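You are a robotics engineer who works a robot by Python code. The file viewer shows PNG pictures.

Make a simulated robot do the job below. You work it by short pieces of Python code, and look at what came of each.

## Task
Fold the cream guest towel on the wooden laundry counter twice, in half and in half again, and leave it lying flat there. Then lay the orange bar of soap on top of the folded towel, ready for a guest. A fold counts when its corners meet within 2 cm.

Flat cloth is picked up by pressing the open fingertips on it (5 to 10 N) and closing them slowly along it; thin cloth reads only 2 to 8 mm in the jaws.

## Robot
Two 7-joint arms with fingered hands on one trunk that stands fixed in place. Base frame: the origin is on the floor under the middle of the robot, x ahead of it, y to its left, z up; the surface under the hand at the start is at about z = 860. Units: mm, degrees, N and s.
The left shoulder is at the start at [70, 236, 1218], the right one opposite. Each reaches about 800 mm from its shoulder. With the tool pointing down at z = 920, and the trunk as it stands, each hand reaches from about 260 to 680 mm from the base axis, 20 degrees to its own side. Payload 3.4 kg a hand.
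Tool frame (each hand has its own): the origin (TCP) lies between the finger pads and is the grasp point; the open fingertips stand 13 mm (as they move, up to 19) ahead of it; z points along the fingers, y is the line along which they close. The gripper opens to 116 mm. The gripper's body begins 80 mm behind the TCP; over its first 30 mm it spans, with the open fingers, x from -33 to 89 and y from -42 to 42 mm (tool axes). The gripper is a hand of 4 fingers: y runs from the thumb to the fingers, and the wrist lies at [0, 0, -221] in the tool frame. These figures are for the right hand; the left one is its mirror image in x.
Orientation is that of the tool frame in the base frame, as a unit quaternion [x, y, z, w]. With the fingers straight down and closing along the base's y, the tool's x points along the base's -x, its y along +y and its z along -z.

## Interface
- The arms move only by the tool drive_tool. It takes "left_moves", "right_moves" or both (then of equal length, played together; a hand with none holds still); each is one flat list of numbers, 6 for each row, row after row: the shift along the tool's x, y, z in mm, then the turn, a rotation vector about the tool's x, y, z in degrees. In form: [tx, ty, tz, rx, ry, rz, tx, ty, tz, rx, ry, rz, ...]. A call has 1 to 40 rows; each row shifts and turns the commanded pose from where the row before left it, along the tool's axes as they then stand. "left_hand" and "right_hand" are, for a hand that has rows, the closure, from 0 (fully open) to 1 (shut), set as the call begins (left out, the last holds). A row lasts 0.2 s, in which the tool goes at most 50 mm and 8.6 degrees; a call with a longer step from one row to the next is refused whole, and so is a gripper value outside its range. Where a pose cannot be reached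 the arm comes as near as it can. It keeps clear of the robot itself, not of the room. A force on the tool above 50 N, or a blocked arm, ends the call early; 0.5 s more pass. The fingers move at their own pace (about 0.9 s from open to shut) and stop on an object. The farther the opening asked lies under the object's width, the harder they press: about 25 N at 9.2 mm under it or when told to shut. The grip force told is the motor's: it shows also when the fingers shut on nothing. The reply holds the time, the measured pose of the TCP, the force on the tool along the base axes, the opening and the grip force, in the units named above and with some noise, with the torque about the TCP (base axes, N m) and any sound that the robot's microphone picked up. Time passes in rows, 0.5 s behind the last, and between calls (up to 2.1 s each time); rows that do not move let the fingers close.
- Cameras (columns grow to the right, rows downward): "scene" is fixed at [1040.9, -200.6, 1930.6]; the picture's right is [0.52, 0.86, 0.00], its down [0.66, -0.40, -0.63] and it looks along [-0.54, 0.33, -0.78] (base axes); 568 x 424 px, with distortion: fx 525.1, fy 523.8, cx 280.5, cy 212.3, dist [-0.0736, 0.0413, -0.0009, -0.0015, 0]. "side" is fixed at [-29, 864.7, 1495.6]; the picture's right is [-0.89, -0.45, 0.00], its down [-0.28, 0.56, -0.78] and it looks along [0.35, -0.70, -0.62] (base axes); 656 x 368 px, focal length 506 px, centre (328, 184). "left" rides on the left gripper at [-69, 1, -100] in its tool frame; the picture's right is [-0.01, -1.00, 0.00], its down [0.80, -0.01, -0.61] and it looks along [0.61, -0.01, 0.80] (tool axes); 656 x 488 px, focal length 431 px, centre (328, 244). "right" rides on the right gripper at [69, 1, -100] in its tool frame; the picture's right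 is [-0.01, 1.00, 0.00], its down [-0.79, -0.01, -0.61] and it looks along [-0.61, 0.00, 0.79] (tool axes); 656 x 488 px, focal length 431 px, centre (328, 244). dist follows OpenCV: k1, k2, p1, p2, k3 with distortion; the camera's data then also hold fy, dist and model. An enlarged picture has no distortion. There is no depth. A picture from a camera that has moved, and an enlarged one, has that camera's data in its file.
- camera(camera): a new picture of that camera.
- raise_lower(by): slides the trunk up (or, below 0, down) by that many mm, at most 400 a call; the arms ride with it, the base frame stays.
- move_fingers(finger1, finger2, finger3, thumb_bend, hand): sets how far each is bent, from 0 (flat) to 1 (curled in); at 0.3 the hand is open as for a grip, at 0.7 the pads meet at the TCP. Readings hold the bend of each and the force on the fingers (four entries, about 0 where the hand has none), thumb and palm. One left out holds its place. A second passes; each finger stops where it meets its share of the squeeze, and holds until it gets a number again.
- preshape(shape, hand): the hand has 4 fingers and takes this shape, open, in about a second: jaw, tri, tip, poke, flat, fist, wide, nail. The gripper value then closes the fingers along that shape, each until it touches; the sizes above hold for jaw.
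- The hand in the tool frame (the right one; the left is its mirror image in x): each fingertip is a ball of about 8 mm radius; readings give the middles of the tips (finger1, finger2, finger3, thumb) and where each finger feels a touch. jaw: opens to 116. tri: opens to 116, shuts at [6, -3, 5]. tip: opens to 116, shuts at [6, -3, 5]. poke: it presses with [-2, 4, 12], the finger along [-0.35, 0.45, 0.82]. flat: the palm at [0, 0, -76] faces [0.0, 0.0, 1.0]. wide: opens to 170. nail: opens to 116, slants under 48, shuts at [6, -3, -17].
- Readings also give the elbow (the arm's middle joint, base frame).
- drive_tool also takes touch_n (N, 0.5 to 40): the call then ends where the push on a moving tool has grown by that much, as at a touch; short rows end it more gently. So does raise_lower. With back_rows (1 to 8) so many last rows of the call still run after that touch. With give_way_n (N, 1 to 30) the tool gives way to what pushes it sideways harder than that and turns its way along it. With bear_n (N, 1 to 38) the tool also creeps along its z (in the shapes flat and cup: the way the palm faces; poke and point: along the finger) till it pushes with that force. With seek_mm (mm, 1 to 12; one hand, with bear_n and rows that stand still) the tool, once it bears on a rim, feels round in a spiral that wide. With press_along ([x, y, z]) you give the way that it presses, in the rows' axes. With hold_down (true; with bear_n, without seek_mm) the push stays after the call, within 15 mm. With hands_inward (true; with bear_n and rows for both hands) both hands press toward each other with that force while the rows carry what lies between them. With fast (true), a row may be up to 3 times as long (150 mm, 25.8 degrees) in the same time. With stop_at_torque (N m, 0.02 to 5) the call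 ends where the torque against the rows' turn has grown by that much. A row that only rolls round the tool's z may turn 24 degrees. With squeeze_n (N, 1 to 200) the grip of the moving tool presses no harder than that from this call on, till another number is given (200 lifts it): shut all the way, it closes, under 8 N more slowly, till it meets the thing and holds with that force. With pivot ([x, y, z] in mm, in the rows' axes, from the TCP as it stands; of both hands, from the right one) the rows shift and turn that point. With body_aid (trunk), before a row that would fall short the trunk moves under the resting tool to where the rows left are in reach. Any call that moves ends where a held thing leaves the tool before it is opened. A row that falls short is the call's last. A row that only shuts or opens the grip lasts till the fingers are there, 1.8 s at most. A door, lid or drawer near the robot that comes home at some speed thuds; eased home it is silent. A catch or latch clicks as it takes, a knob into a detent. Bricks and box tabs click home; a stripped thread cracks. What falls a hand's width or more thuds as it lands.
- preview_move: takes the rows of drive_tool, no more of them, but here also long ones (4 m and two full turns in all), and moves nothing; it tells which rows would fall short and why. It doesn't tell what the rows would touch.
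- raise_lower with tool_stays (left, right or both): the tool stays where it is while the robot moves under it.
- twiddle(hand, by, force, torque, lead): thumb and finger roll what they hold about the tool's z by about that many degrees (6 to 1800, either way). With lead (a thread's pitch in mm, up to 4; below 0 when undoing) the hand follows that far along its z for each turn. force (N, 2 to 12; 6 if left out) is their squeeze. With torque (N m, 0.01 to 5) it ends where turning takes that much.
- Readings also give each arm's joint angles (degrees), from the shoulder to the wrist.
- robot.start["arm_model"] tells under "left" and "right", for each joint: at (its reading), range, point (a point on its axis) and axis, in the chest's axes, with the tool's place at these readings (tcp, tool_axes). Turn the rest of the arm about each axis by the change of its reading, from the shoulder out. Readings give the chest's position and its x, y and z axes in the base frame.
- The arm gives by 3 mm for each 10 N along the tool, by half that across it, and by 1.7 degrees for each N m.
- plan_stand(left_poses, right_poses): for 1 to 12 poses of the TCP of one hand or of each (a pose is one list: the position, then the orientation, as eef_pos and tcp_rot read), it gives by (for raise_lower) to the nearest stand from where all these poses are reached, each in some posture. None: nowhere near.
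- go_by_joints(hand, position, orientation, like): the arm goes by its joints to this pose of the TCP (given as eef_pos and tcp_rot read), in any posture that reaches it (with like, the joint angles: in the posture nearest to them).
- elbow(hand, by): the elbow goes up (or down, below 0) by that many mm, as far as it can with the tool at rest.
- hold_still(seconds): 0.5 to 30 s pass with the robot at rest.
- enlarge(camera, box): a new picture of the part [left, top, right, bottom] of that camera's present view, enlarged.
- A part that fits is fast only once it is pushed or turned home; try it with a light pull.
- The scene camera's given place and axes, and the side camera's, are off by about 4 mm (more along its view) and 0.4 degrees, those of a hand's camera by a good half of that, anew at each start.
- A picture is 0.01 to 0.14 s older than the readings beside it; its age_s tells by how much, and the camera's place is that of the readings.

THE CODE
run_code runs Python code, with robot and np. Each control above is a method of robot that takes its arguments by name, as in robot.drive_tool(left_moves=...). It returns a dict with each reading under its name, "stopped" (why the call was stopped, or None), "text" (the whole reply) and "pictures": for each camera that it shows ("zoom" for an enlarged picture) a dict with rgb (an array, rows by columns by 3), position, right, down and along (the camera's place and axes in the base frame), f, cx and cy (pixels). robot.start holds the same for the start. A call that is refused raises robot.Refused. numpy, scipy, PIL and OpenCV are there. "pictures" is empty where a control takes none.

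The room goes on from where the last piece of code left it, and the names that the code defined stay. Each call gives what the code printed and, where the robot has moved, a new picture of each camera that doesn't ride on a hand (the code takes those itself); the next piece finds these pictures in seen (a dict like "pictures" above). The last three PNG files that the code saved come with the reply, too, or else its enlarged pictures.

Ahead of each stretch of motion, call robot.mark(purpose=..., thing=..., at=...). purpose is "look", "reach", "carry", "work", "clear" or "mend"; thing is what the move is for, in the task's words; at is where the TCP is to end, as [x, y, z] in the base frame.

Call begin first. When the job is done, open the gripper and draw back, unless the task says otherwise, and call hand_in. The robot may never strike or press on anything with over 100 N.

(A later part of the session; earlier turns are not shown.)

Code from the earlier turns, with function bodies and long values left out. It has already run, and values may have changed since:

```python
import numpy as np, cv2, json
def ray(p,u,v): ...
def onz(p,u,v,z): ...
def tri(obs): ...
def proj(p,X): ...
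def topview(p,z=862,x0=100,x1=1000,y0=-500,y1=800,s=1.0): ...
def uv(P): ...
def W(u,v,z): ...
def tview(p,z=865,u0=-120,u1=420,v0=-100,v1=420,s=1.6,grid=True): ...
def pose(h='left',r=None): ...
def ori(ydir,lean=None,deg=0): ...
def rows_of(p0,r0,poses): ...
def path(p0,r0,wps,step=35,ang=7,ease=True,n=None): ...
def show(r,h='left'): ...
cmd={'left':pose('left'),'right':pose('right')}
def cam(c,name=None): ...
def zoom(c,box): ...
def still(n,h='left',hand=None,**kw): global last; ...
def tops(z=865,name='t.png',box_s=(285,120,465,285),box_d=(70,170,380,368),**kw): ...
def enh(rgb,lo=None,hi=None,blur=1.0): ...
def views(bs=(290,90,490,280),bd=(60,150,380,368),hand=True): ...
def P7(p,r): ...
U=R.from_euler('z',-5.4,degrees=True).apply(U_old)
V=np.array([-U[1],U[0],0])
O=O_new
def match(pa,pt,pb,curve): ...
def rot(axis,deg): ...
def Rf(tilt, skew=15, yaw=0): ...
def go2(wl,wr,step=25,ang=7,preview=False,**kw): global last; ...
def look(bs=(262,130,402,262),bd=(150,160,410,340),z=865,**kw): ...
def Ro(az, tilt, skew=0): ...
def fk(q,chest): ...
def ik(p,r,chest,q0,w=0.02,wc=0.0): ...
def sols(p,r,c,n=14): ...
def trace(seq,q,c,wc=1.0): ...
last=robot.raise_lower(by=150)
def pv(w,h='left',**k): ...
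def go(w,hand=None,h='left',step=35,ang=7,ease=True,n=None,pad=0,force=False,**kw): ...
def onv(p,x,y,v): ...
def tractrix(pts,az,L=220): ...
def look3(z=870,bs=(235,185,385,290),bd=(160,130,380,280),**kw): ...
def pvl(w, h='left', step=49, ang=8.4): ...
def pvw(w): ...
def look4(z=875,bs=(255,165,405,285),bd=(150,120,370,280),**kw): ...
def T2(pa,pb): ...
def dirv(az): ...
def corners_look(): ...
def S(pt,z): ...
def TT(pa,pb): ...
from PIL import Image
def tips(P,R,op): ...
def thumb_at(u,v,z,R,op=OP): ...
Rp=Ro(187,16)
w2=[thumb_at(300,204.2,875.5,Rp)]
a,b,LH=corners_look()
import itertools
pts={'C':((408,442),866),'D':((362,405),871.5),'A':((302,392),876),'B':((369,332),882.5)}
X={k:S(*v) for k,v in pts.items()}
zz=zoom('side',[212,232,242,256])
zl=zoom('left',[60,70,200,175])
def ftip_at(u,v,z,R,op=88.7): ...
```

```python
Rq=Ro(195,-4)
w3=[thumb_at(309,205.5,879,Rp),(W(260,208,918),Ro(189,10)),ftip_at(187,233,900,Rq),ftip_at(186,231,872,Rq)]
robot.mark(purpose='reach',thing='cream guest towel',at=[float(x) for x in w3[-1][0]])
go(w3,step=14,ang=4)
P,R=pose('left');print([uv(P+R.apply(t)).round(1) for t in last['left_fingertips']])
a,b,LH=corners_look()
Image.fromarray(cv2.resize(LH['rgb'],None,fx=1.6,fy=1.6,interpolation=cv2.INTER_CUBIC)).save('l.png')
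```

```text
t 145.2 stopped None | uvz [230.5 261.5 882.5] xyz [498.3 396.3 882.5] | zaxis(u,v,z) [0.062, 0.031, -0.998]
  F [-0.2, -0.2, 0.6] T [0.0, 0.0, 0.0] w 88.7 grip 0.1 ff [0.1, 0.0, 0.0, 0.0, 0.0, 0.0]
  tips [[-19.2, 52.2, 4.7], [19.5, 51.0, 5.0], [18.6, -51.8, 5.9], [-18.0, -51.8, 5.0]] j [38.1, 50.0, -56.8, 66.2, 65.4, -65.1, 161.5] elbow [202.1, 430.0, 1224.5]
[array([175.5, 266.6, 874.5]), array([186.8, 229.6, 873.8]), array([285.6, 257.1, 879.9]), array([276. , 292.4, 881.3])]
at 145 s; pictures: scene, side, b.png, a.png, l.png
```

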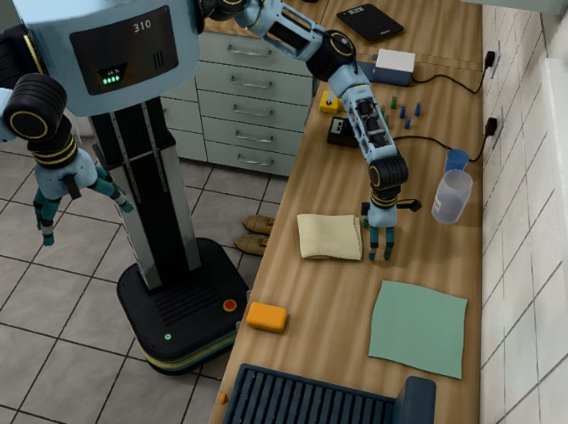

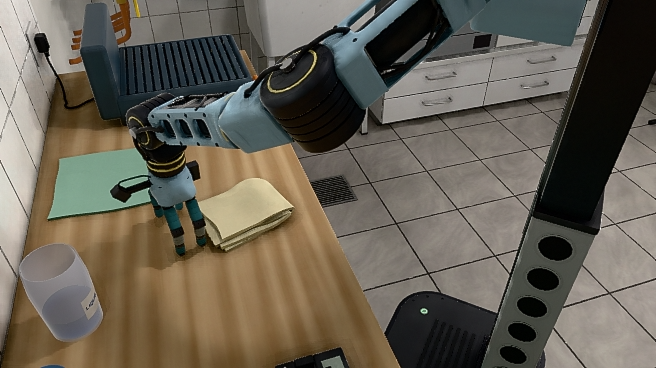

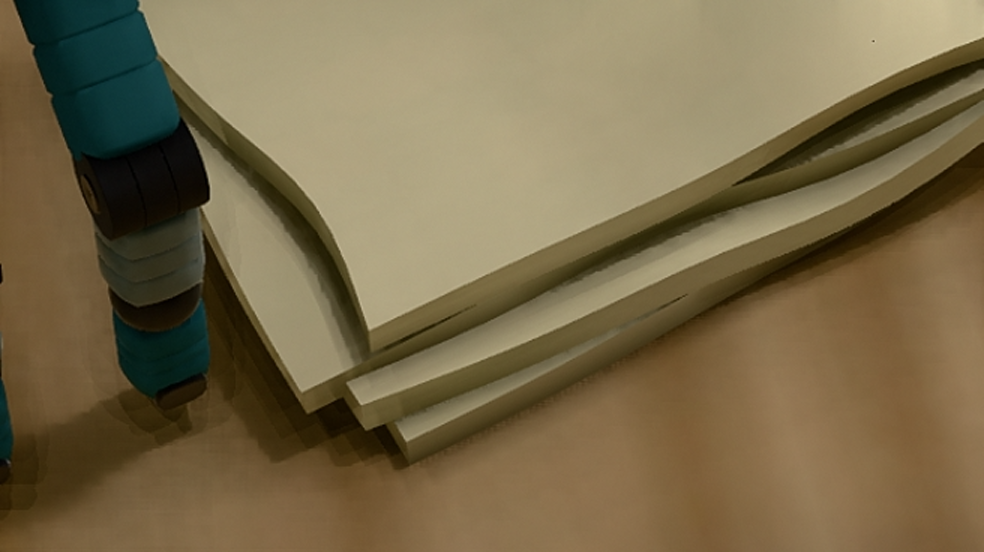

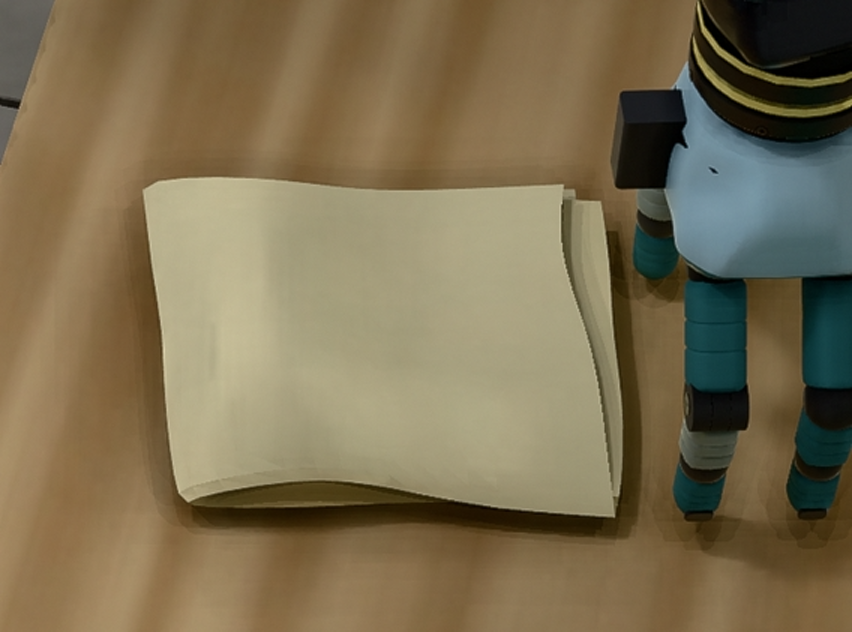

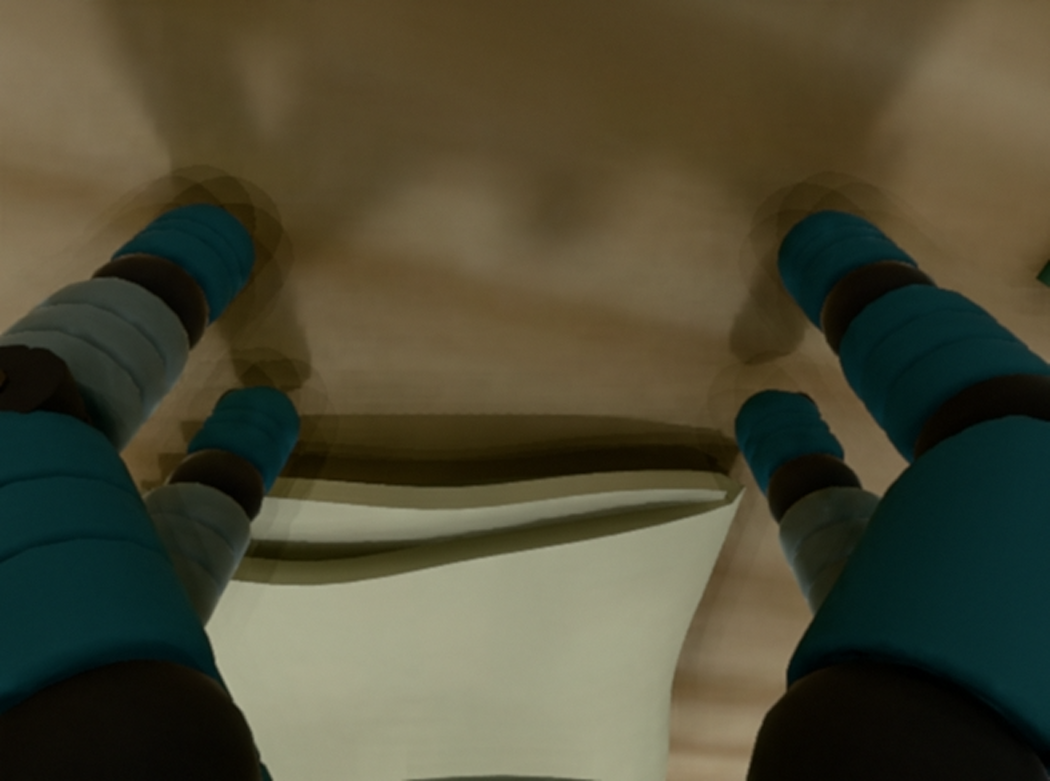

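```python
print([uv(onz(LH,p[0]/1.6,p[1]/1.6,876)).round(1) for p in [(268,497),(400,508),(700,488)]])
w4=[ftip_at(186.5,224,870.5,Rq),ftip_at(187,213.5,870.5,Rq)]
robot.mark(purpose='work',thing='cream guest towel',at=[float(x) for x in w4[-1][0]])
go(w4,n=6)
P,R=pose('left');print([uv(P+R.apply(t)).round(1) for t in last['left_fingertips']])
a,b,LH=corners_look()
Image.fromarray(cv2.resize(LH['rgb'],None,fx=1.6,fy=1.6,interpolation=cv2.INTER_CUBIC)).save('l.png')
```

```text
[array([187. , 210.9, 876. ]), array([214.4, 213.1, 876. ]), array([277.6, 232.4, 876. ])]
t 146.9 stopped None | uvz [232.7 244.1 881.3] xyz [487.7 382.4 881.3] | zaxis(u,v,z) [0.062, 0.031, -0.998]
  F [-0.1, -0.3, 0.2] T [-0.03, 0.02, -0.02] w 88.7 grip 0.0 ff [0.1, 0.0, 0.1, 0.0, 0.1, 0.0]
  tips [[-19.2, 52.2, 4.7], [19.5, 51.0, 5.0], [18.6, -51.8, 5.9], [-18.0, -51.8, 5.0]] j [36.2, 51.4, -57.0, 71.4, 64.1, -64.9, 165.6] elbow [193.9, 437.2, 1222.6]
[array([177.7, 249.4, 873.3]), array([188.9, 212.3, 872.6]), array([287.8, 239.7, 878.7]), array([278.3, 275. , 880.1])]
at 147 s; pictures: scene, side, b.png, a.png, l.png
```

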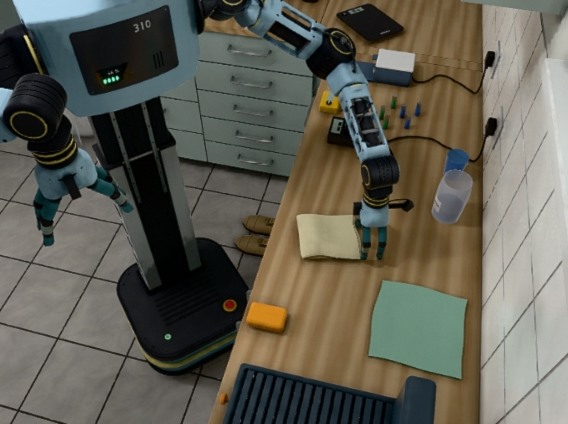

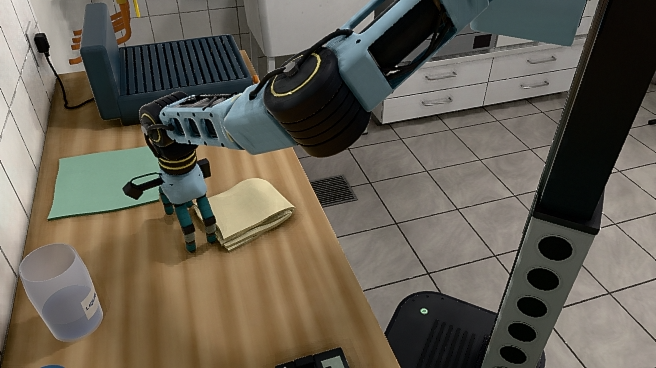

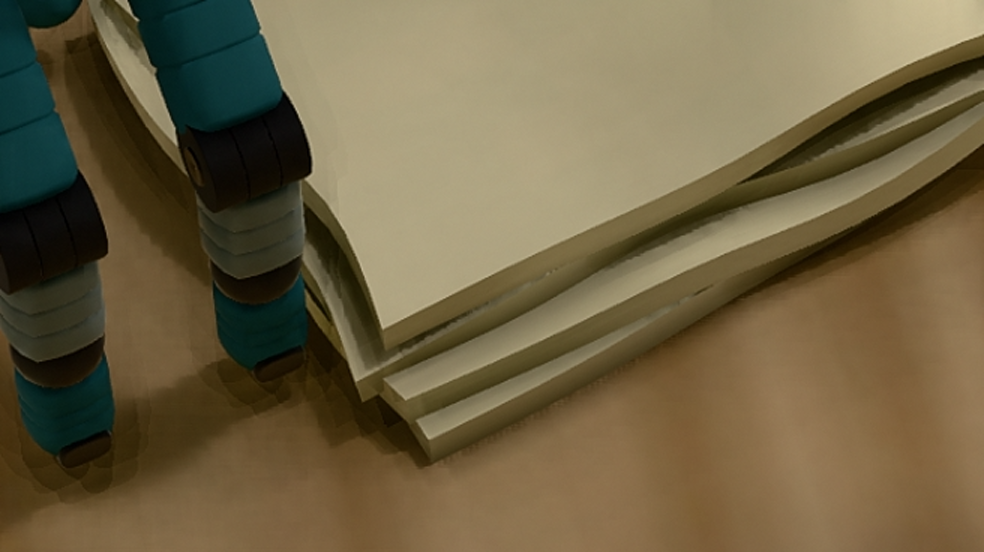

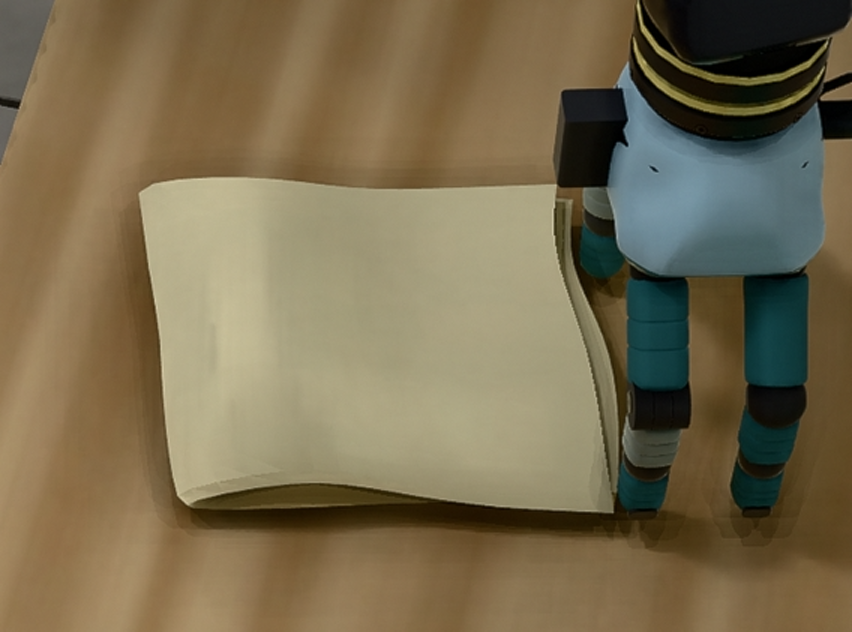

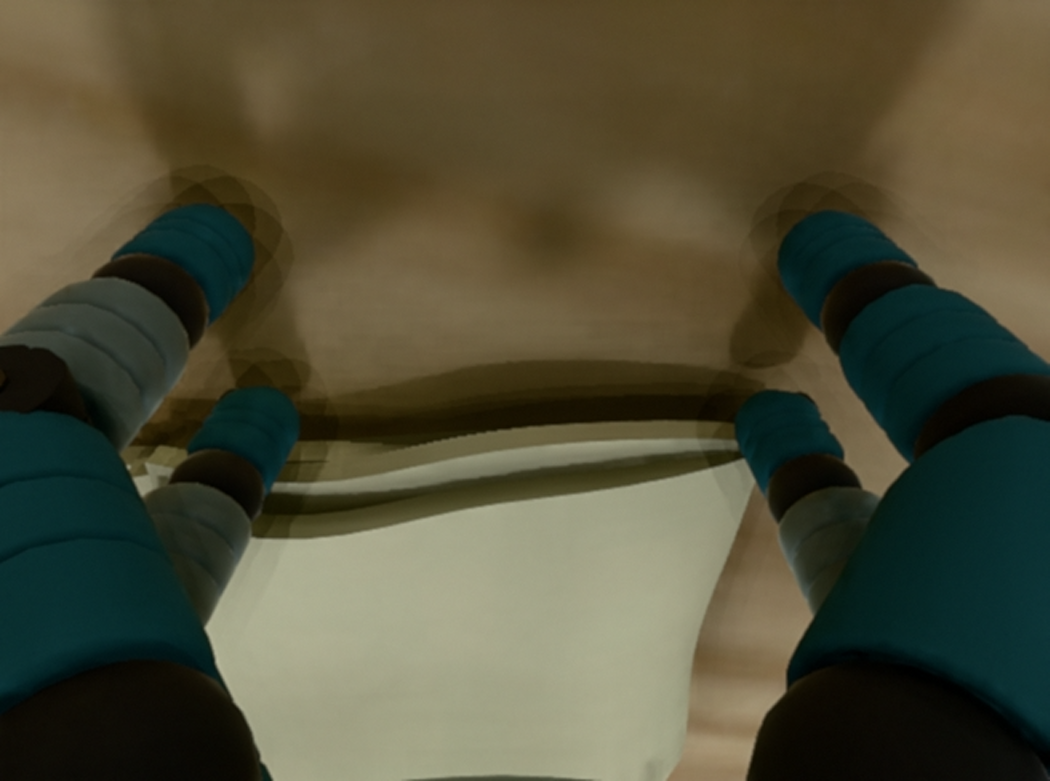

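```python
w5=[ftip_at(185.5,224,872,Rq),ftip_at(186,229,900,Rq),(W(270,235,935),Ro(192,-2))]
w6=[(W(400,130,950),Ro(185,0)),(W(485,62,940),Ro(182,0)),(W(497,54,918),Ro(182,0))]
print(pvl(w5+w6+[(W(497,54,878),Ro(182,0))]))
robot.mark(purpose='reach',thing='orange bar of soap',at=[float(x) for x in w6[-1][0]])
go(w5+w6,step=26,ang=6)
a,b,LH=corners_look()
Image.fromarray(cv2.resize(LH['rgb'],None,fx=1.6,fy=1.6,interpolation=cv2.INTER_CUBIC)).save('l.png')
```

```text
every row is in reach
t 151.6 stopped None | uvz [498.7  52.6 915.6] xyz [542.2  59.2 915.6] | zaxis(u,v,z) [-0.004, 0.012, -1.0]
  F [0.1, 0.2, 0.2] T [-0.02, 0.02, 0.03] w 88.7 grip 0.1 ff [0.0, 0.0, 0.0, 0.0, 0.0, 0.1]
  tips [[-19.2, 52.2, 4.7], [19.5, 51.0, 5.0], [18.6, -51.8, 5.9], [-18.0, -51.8, 5.0]] j [45.9, -0.6, -47.1, 48.3, 30.8, -84.6, 171.6] elbow [280.7, 211.4, 1194.9]
at 152 s; pictures: scene, side, b.png, a.png, l.png
```

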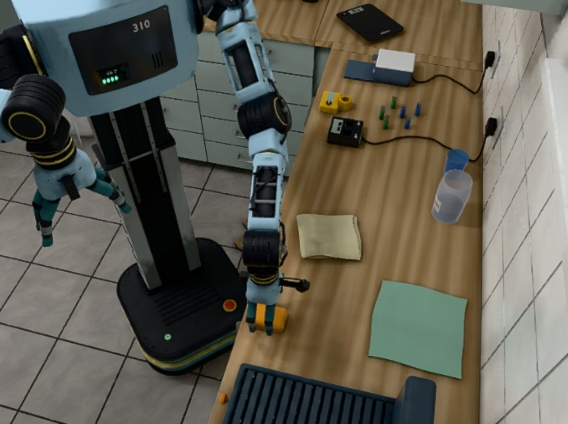

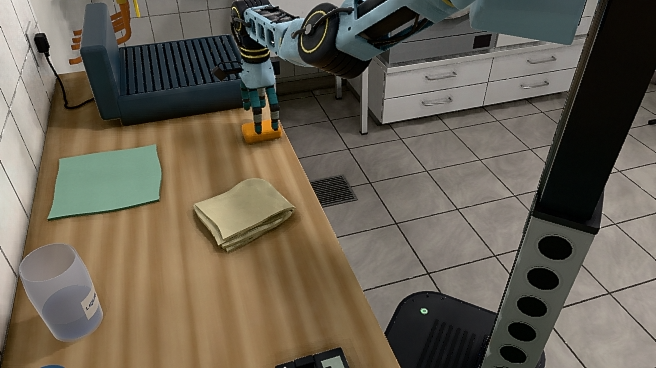

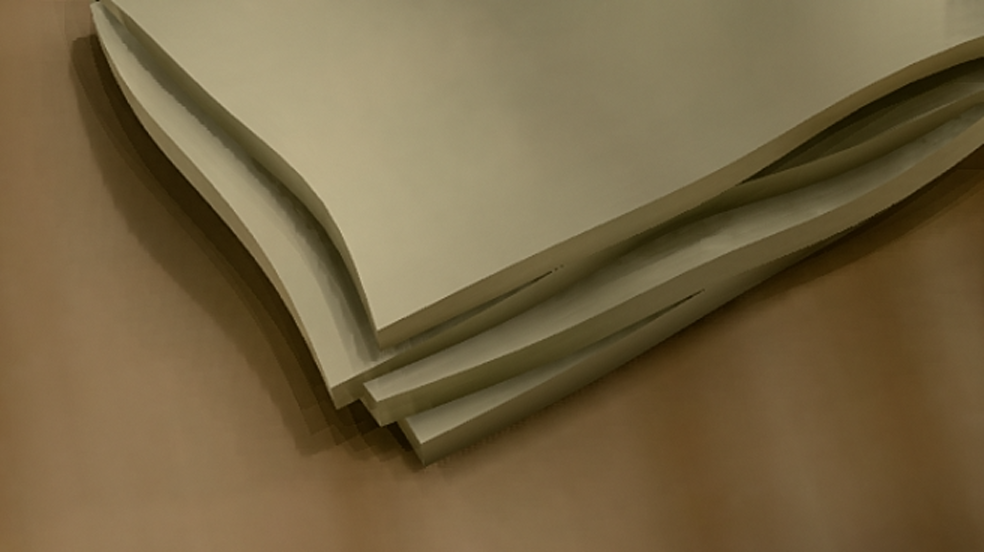

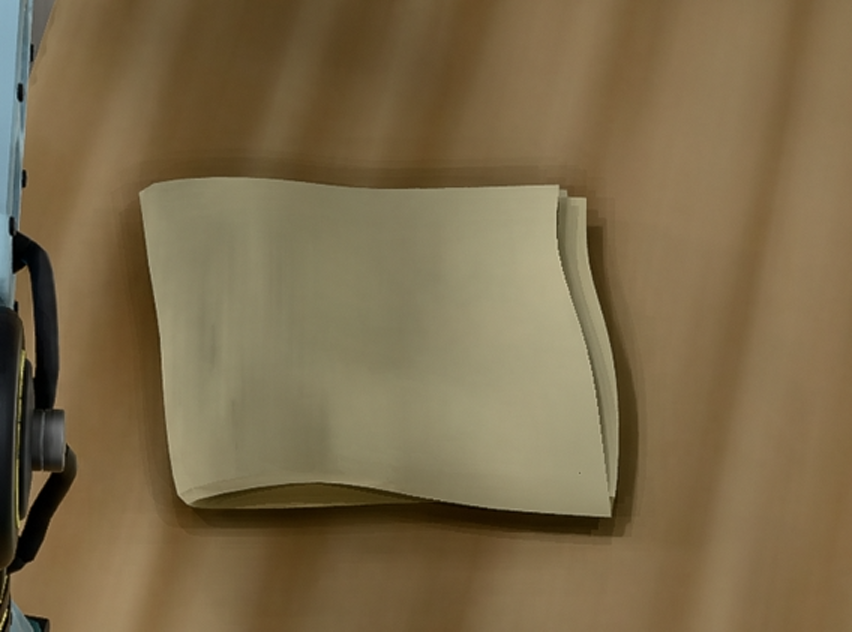

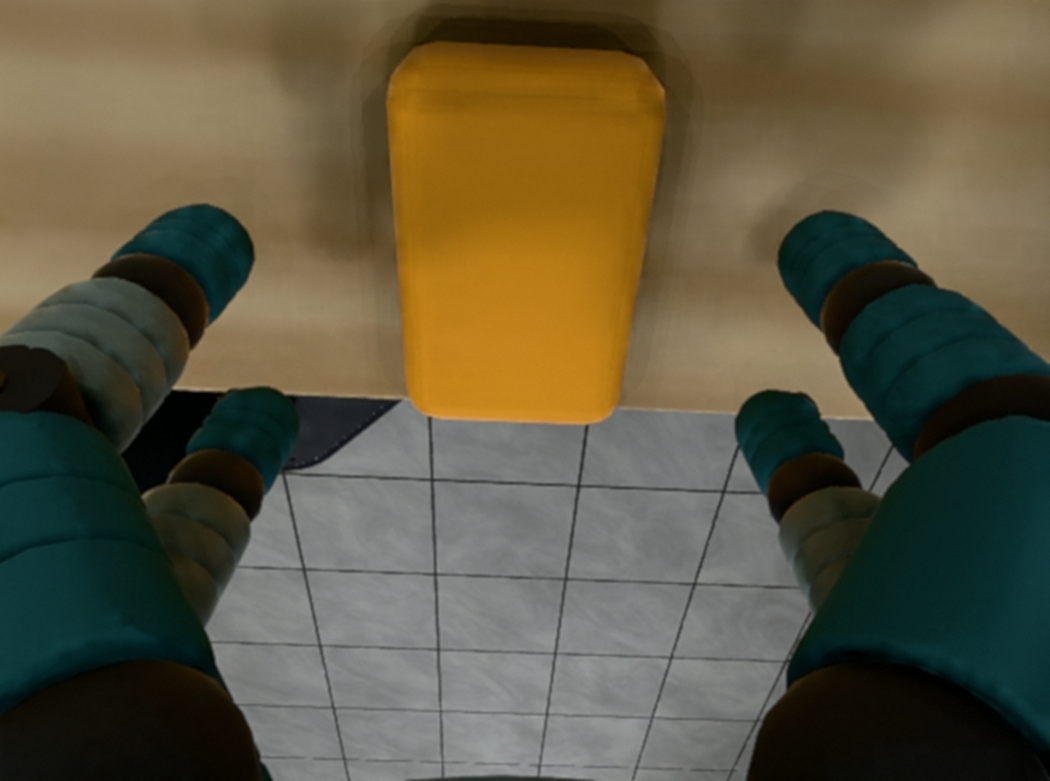

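```python
pts={'C':((420,444),866),'D':((377,402),871.5),'A':((331,389),876),'B':((378,331),882)}
X={k:S(*v) for k,v in pts.items()}
for k in X: print(k,X[k].round(1))
for i,j in itertools.combinations(X,2): print(i,j,np.linalg.norm((X[i]-X[j])[:2]).round(1),np.linalg.norm(X[i]-X[j]).round(1))
print([uv(onz(LH,p[0]/1.6,p[1]/1.6,z)).round(1) for p,z in [((389,110),880),((664,110),880),((407,390),880),((623,395),880),((520,422),883),((525,46),863)]])
print([uv(onz(a,p[0]/1.5,p[1]/1.5,z)).round(1) for p,z in [((142,192),875),((180,495),875),((610,516),878),((558,186),882)]])
print(cmd['left'][0],uv(cmd['left'][0]))
```

```text
C [156.2 193.2 866. ]
D [163.4 198.9 871.5]
A [164.5 206.3 876. ]
B [170.  196.3 882. ]
C D 9.2 10.7
C A 15.5 18.4
C B 14.2 21.4
D A 7.4 8.7
D B 7.2 12.7
A B 11.4 12.9
[array([470.9,  83.4, 880. ]), array([523.3,  86.1, 880. ]), array([470.8,  16.7, 880. ]), array([524.6,  18. , 880. ]), array([499.2,  10.4, 883. ]), array([496.3,  92.8, 863. ])]
[array([202. ,  58.8, 875. ]), array([323.7,  98.7, 875. ]), array([300.6, 237. , 878. ]), array([170.7, 199.7, 882. ])]
[541.9  61.4 918. ] [497.  54. 918.]
at 152 s; pictures: none, as the robot has not moved
```

```python
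Rs=Ro(181.5,0)
robot.mark(purpose='reach',thing='orange bar of soap',at=[float(x) for x in W(496.5,53,882)])
go([(W(496.5,53,882),Rs)],n=4)
still(1,hand=1.0,squeeze_n=15)
print(last['text'][:600])
LH=cam('left','l.png')
```

```text
t 152.9 stopped None | uvz [499.6  52.6 880.6] xyz [542.8  58.6 880.6] | zaxis(u,v,z) [-0.006, 0.013, -1.0]
  F [0.2, -0.5, -1.1] T [-0.03, 0.0, -0.03] w 88.7 grip 0.0 ff [0.1, 0.0, 0.1, 0.0, 0.0, 0.0]
  tips [[-19.2, 52.2, 4.7], [19.5, 51.0, 5.0], [18.6, -51.8, 5.9], [-18.0, -51.8, 5.0]] j [47.3, -5.0, -47.2, 35.3, 30.1, -76.3, 167.9] elbow [284.0, 193.0, 1198.2]
t 155.4 stopped None | uvz [499.6  52.6 880.3] xyz [542.8  58.5 880.3] | zaxis(u,v,z) [-0.006, 0.013, -1.0]
  F [0.3, -0.4, -0.3] T [0.0, 0.0, 0.01] w 48.6 grip 14.9 ff [13.2, 13.4, 13.4, 0.1, 13.2, 0.0]
  tips [[-19.7, 31.8, 4.5], [18.1, 33.3, 4.5], [19.0, -30.7, 3.9], [-17.9, -31.8, 4.4]] j [47.3, -5.1, -47.2, 35.3, 30.1, -76.3, 167.9] elbow [284.0, 193.0, 1198.2]
time_s: 155.4
left_eef_pos: [542.8, 58.5, 880.3]
left_tcp_rot: [-0.399, 0.917, 0.005, 0.005]
left_contact_force: [0.3, -0.4, -0.3]
left_mean force: [-0.13, -0.01, 0.01]
left_torque: [0.0, 0.0, 0.01]
left_gripper_width: 48.6
left_grip_force: 14.9
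left_shape: jaw
left_bend: [0.53, 0.53, 0.54, 0.53]
left_finger forces: [13.2, 13.4, 13.4, 0.1, 13.2, 0.0]
left_fingertips: [[-19.7, 31.8, 4.5], [18.1, 33.3, 4.5], [19.0, -30.7, 3.9], [-17.9, -31.8, 4.4]]
left_touch: [[-17.7, 26.8, 4.5], [18.5, 28.5, 4.3], [18.0, -26.2, 4.2], [-18.2, -26.9, 3.6]]
left_joint angles: [47.3, -5.1, -47.2, 35.3, 30.1, -76.3
at 155 s; pictures: scene, side, l.png
```

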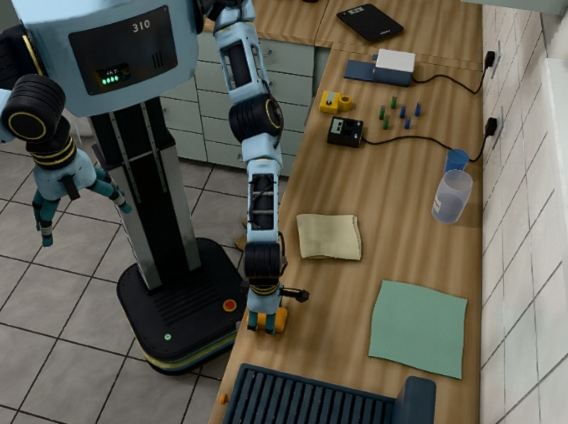

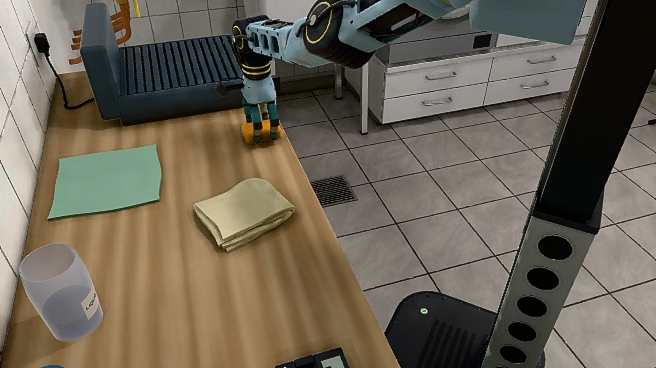

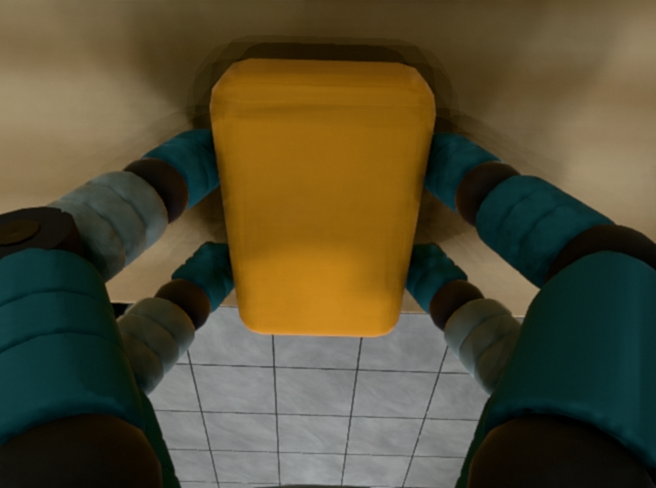

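```python
Rt=Ro(194,0)
w7=[(W(496,55,912),Rs),(W(465,70,942),Ro(183,0)),(W(280,142,945),Ro(192,0)),(W(244,154,932),Rt),(W(243,154,915),Rt)]
print(pvl(w7+[(W(243,154,896),Rt)]))
robot.mark(purpose='carry',thing='orange bar of soap',at=[float(x) for x in W(243,154,900)])
go(w7,step=26,ang=5)
a,b,LH=corners_look()
zb=zoom('side',[185,160,305,260]);Image.fromarray(cv2.resize(zb['rgb'],None,fx=1.5,fy=1.5,interpolation=cv2.INTER_CUBIC)).save('b.png')
Image.fromarray(cv2.resize(LH['rgb'],None,fx=1.6,fy=1.6,interpolation=cv2.INTER_CUBIC)).save('l.png')
```

```text
every row is in reach
t 157.3 stopped stopped in row 8 (left hand): the held thing left the tool; the commanded pose is now the measured one | uvz [431.   82.9 943. ] xyz [515.3 128.3 943. ] | zaxis(u,v,z) [-0.005, 0.017, -1.0]
  F [-0.5, -0.8, -0.9] T [0.03, 0.01, 0.03] w 11.9 grip 0.0 ff [0.1, 0.0, 0.0, 0.0, 0.0, 0.1]
  tips [[-18.5, 10.8, 3.8], [19.3, 12.7, 4.0], [18.9, -12.8, 3.1], [-17.9, -15.5, 5.1]] j [35.4, 12.0, -38.9, 73.1, 28.9, -95.5, 172.2] elbow [241.1, 276.4, 1161.2]
at 158 s; pictures: scene, side, a.png, b.png, l.png
```

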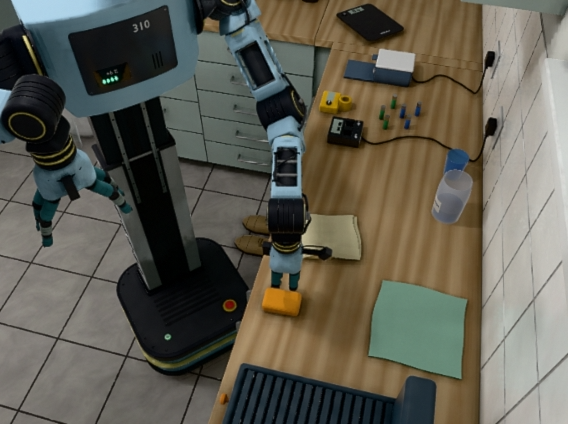

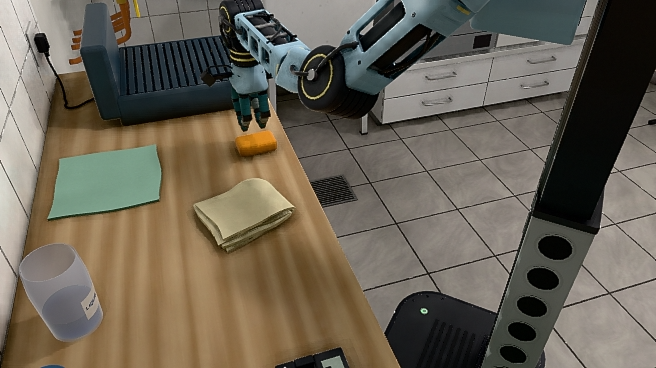

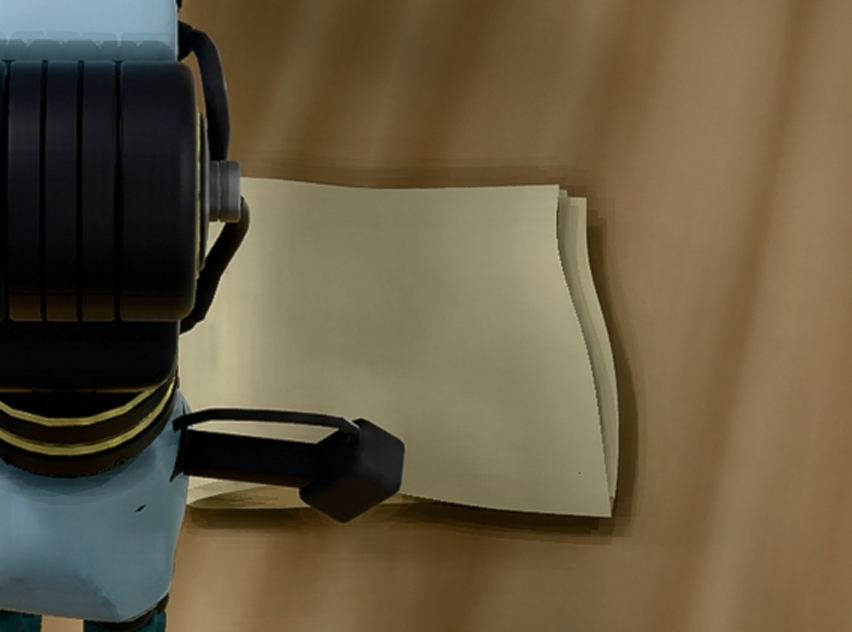

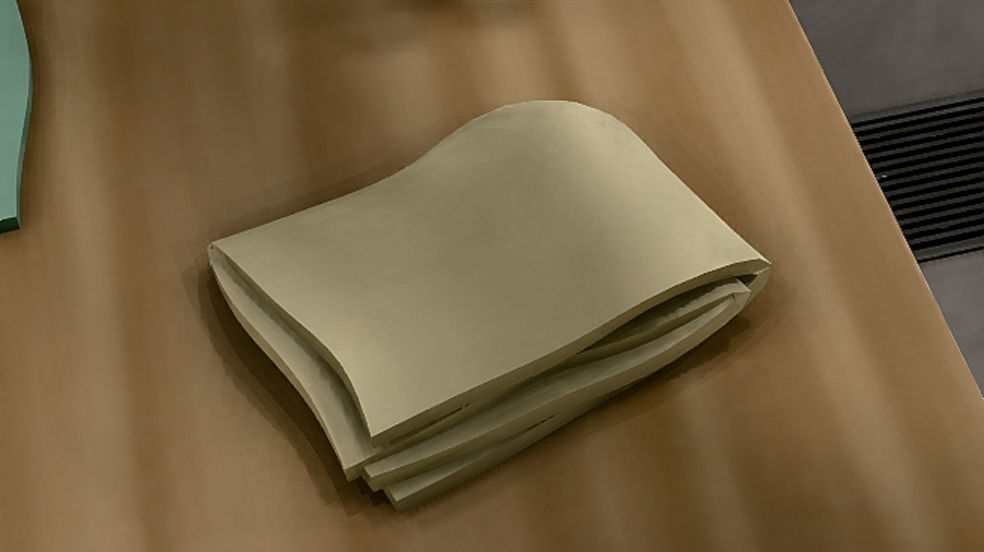

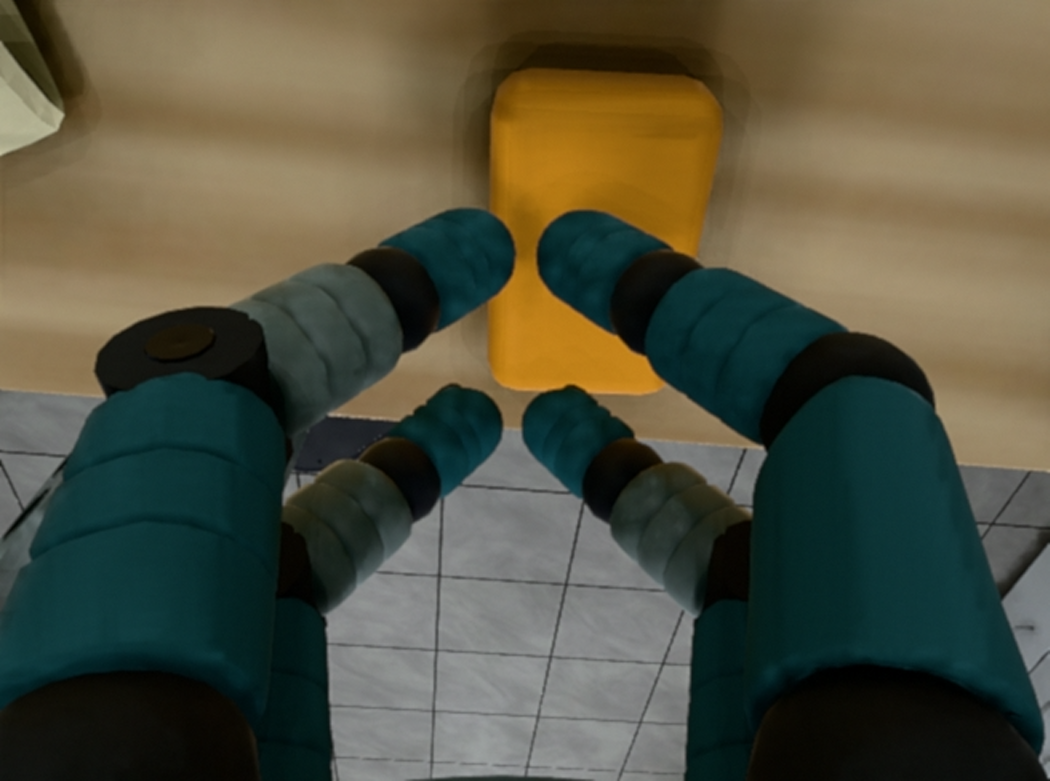

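```python
print(last['text'])
zs=zoom('scene',[252,278,312,325]);Image.fromarray(cv2.resize(zs['rgb'],None,fx=1.5,fy=1.5,interpolation=cv2.INTER_CUBIC)).save('a.png')
zd=zoom('side',[225,122,290,165]);Image.fromarray(cv2.resize(zd['rgb'],None,fx=1.5,fy=1.5,interpolation=cv2.INTER_CUBIC)).save('b.png')
zl=zoom('left',[285,25,470,150]);Image.fromarray(cv2.resize(zl['rgb'],None,fx=1.5,fy=1.5,interpolation=cv2.INTER_CUBIC)).save('l.png')
```

```text
time_s: 157.3
left_eef_pos: [515.3, 128.3, 943.0]
left_tcp_rot: [-0.425, 0.905, 0.005, 0.007]
left_contact_force: [-0.5, -0.8, -0.9]
left_torque: [0.03, 0.01, 0.03]
left_gripper_width: 11.9
left_grip_force: 0.0
left_shape: jaw
left_bend: [0.68, 0.67, 0.67, 0.65]
left_finger forces: [0.1, 0.0, 0.0, 0.0, 0.0, 0.1]
left_fingertips: [[-18.5, 10.8, 3.8], [19.3, 12.7, 4.0], [18.9, -12.8, 3.1], [-17.9, -15.5, 5.1]]
left_joint angles: [35.4, 12.0, -38.9, 73.1, 28.9, -95.5, 172.2]
left_elbow: [241.1, 276.4, 1161.2]
right_eef_pos: [419.1, -203.1, 1269.0]
right_tcp_rot: [0.0, 1.0, 0.0, -0.002]
right_contact_force: [0.5, 0.5, -0.2]
right_torque: [0.01, -0.01, -0.02]
right_gripper_width: 115.8
right_grip_force: 0.2
right_shape: jaw
right_bend: [0.3, 0.3, 0.3, 0.3]
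right_finger forces: [0.0, 0.1, 0.1, 0.0, 0.0, 0.0]
right_fingertips: [[19.2, 66.2, 5.6], [-19.2, 66.1, 4.8], [-19.0, -65.4, 5.0], [18.6, -66.4, 4.8]]
right_joint angles: [106.0, 54.7, -85.7, 112.8, -74.5, 102.3, 150.2]
right_elbow: [246.9, -442.3, 1416.5]
left joints allow a turn about the tool's z of: [360.0, -20.0]
trunk travel left (down, up): [-875.0, 65.0]
chest position: [3.4, -1.3, 1368.5]
chest axes: [[1.0, 0.0001, -0.0029], [-0.0001, 1.0, 0.0008], [0.0029, -0.0008, 1.0]]
stopped in row 8 (left hand): the held thing left the tool; the commanded pose is now the measured one
at 158 s; pictures: a.png, b.png, l.png
```

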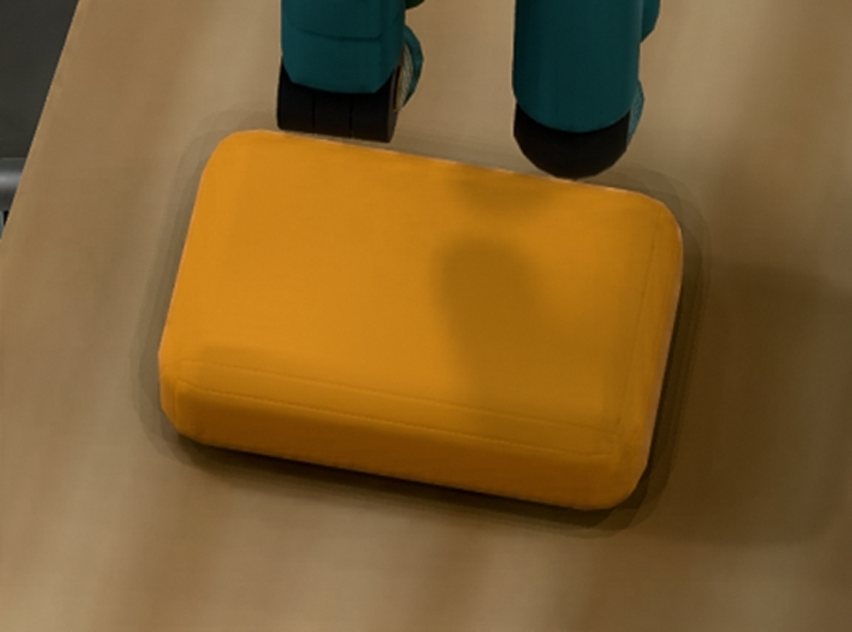

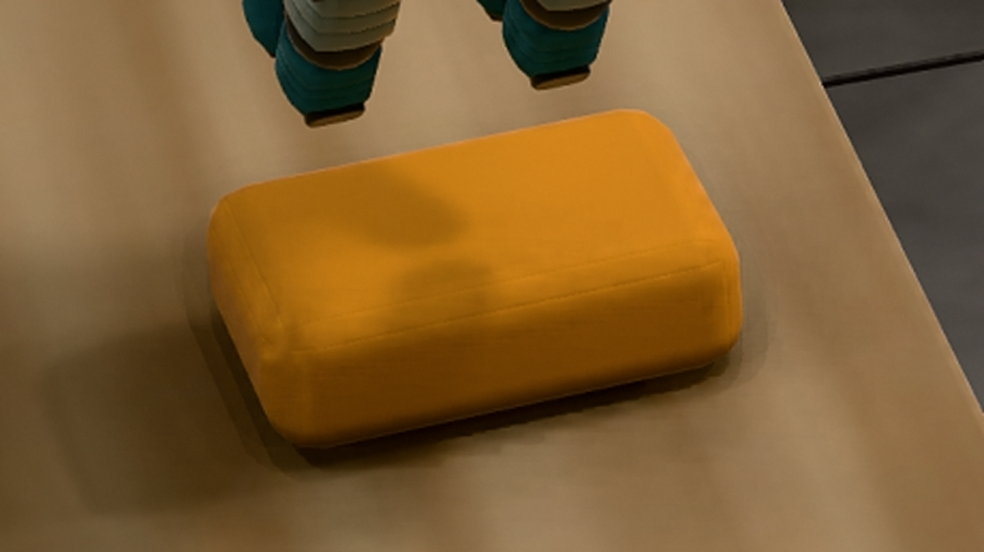

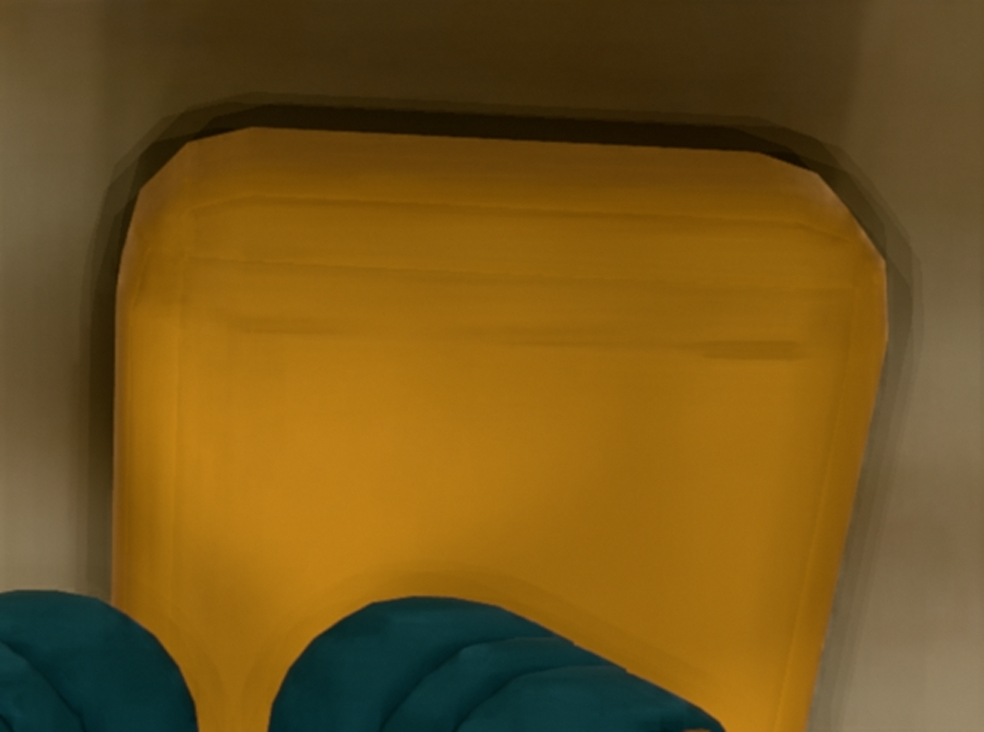

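```python
from scipy.optimize import least_squares
def mask_of(p):
    hsv=cv2.cvtColor(p['rgb'],cv2.COLOR_RGB2HSV)
    m=((hsv[...,1]>205)&(hsv[...,2]>70)&(hsv[...,0]<30)).astype(np.uint8)
    m=cv2.morphologyEx(m,cv2.MORPH_OPEN,np.ones((3,3),np.uint8))
    cs,_=cv2.findContours(m,cv2.RETR_EXTERNAL,cv2.CHAIN_APPROX_NONE)
    c=max(cs,key=cv2.contourArea)
    return cv2.convexHull(np.vstack([k for k in cs if cv2.contourArea(k)>300]))[:,0,:].astype(float)
def proj(p,X):
    d=X-np.array(p['position']);z=d@np.array(p['along'])
    return np.c_[p['cx']+p['f']*(d@np.array(p['right']))/z,p['cy']+p['f']*(d@np.array(p['down']))/z]
sph=np.array([[np.cos(e)*np.cos(t),np.cos(e)*np.sin(t),np.sin(e)] for e in np.radians(np.arange(-90,91,15)) for t in np.radians(np.arange(0,360,15))])
def soap_pts(u,v,az,w,l,h,r,z0=861):
    C=np.array([[sx*(w/2-r),sy*(l/2-r),h/2+sz*(h/2-r)] for sx in(-1,1) for sy in(-1,1) for sz in(-1,1)])
    Q=(C[:,None]+r*sph[None]).reshape(-1,3);c,s_=np.cos(np.radians(az)),np.sin(np.radians(az))
    return O+np.outer(u+c*Q[:,0]-s_*Q[:,1],U)+np.outer(v+s_*Q[:,0]+c*Q[:,1],V)+np.outer(z0+Q[:,2],[0,0,1])
D=np.array([[np.cos(t),np.sin(t)] for t in np.radians(np.arange(0,360,7.5))])
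Hs=[mask_of(p) for p in (zs,zd)]
def res(x):
    out=[]
    for i,(p,H) in enumerate(zip((zs,zd),Hs)):
        Y=proj(p,soap_pts(x[2*i],x[2*i+1],*x[4:]))
        out+=list((Y@D.T).max(0)-(H@D.T).max(0))
    return out
f=least_squares(res,[450,80,450,80,2,54,84,26,8],loss='soft_l1');print(f.x.round(1),np.std(f.fun))
for nm,p,H,i in (('a.png',zs,Hs[0],0),('b.png',zd,Hs[1],1)):
    im=p['rgb'].copy();Y=proj(p,soap_pts(f.x[2*i],f.x[2*i+1],*f.x[4:]))
    cv2.polylines(im,[cv2.convexHull(Y.astype(np.int32))],True,(0,0,255),1);cv2.polylines(im,[H.astype(np.int32)],True,(0,255,0),1);Image.fromarray(im).save(nm)
print([uv(onz(LH,p[0]/1.6,p[1]/1.6,z)).round(1) for p,z in [((491,125),881),((722,135),881),((488,355),881),((600,393),885),((610,71),866)]])
```

```text
[455.   80.6 454.2  78.    2.3  55.1  83.9  23.7   8.4] 7.839446043130885
[array([421.8, 103.6, 881. ]), array([474.7, 106.4, 881. ]), array([425. ,  40.9, 881. ]), array([457.7,  33.6, 885. ]), array([448.8, 114.6, 866. ])]
at 158 s; pictures: a.png, b.png
```

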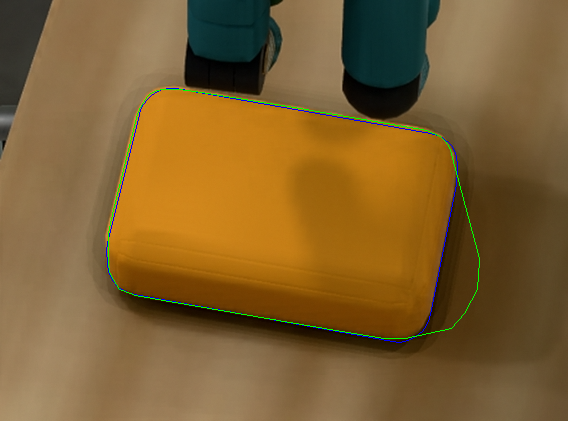

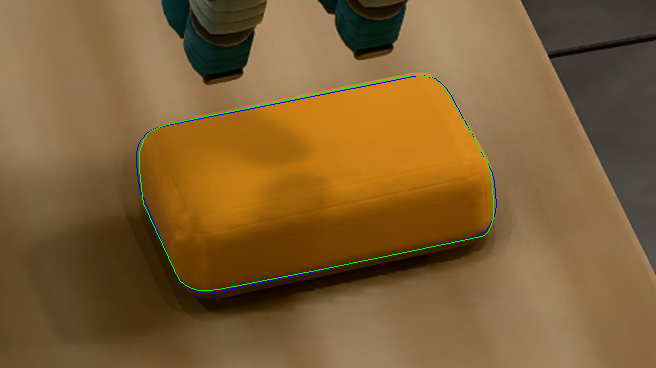

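```python
Rs=Ro(182.5,0)
robot.mark(purpose='mend',thing='orange bar of soap',at=[float(x) for x in W(449,75,876)])
go([(W(446,76,925),Rs),(W(448.5,75,900),Rs),(W(448.5,75,879),Rs)],hand=0.3,n=8)
P,R=pose('left');print([uv(P+R.apply(t)).round(1) for t in last['left_fingertips']])
LH=cam('left','l.png')
```

```text
t 159.8 stopped None | uvz [450.6  78.4 878. ] xyz [526.1 111.3 878. ] | zaxis(u,v,z) [0.002, -0.001, -1.0]
  F [0.1, 0.4, -0.3] T [0.0, 0.03, -0.02] w 80.4 grip 0.0 ff [0.0, 0.1, 0.1, 0.1, 0.0, 0.1]
  tips [[-19.0, 48.9, 5.1], [19.2, 48.9, 5.0], [18.8, -47.7, 5.6], [-18.1, -48.3, 4.9]] j [38.1, 6.0, -42.6, 54.5, 28.8, -82.2, 167.5] elbow [257.5, 244.9, 1164.6]
[array([400.9,  95.1, 872.8]), array([402.7,  56.9, 872.9]), array([499.2,  61.8, 872.5]), array([498.1,  98.7, 873.2])]
at 160 s; pictures: scene, side, l.png
```

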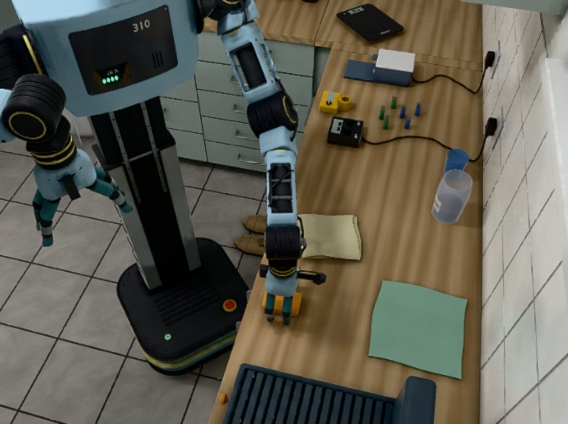

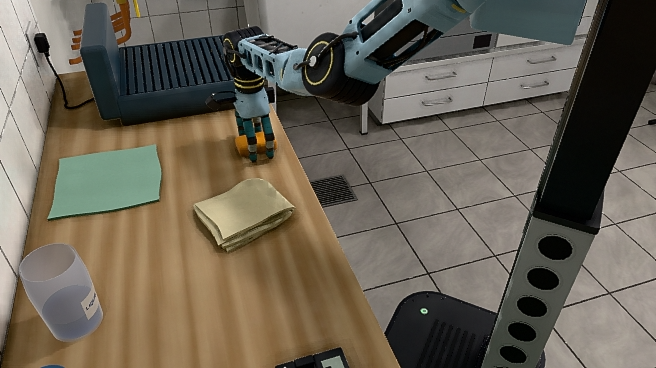

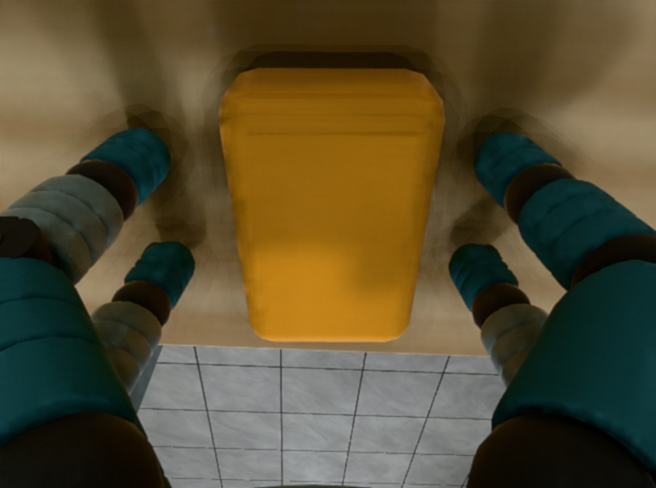

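```python
go([(W(450,72.5,877),Rs),(W(450,72.5,873.5),Rs)],n=4,ease=False,touch_n=1.5)
P,R=pose('left');print([uv(P+R.apply(t)).round(1) for t in last['left_fingertips']]); print(last['text'][-200:])
```

```text
t 161.0 stopped None | uvz [452.5  72.9 873.1] xyz [523.6 106.1 873.1] | zaxis(u,v,z) [0.002, -0.001, -1.0]
  F [0.0, -0.1, 1.8] T [0.04, 0.0, 0.02] w 80.4 grip 0.1 ff [0.0, 0.7, 0.0, 0.1, 0.1, 0.0]
  tips [[-19.0, 48.9, 5.1], [19.2, 48.9, 5.0], [18.8, -47.7, 5.6], [-18.1, -48.3, 4.9]] j [38.1, 5.1, -42.8, 53.0, 28.4, -81.2, 167.5] elbow [254.0, 240.0, 1166.1]
[array([402.8,  89.6, 867.9]), array([404.6,  51.4, 868. ]), array([501.1,  56.4, 867.6]), array([499.9,  93.3, 868.3])]
urn about the tool's z of: [350.0, -20.0]
trunk travel left (down, up): [-875.0, 65.0]
chest position: [3.3, -1.4, 1368.8]
chest axes: [[1.0, 0.0, -0.0028], [0.0, 1.0, 0.0007], [0.0028, -0.0007, 1.0]]
at 161 s; pictures: scene, side
```

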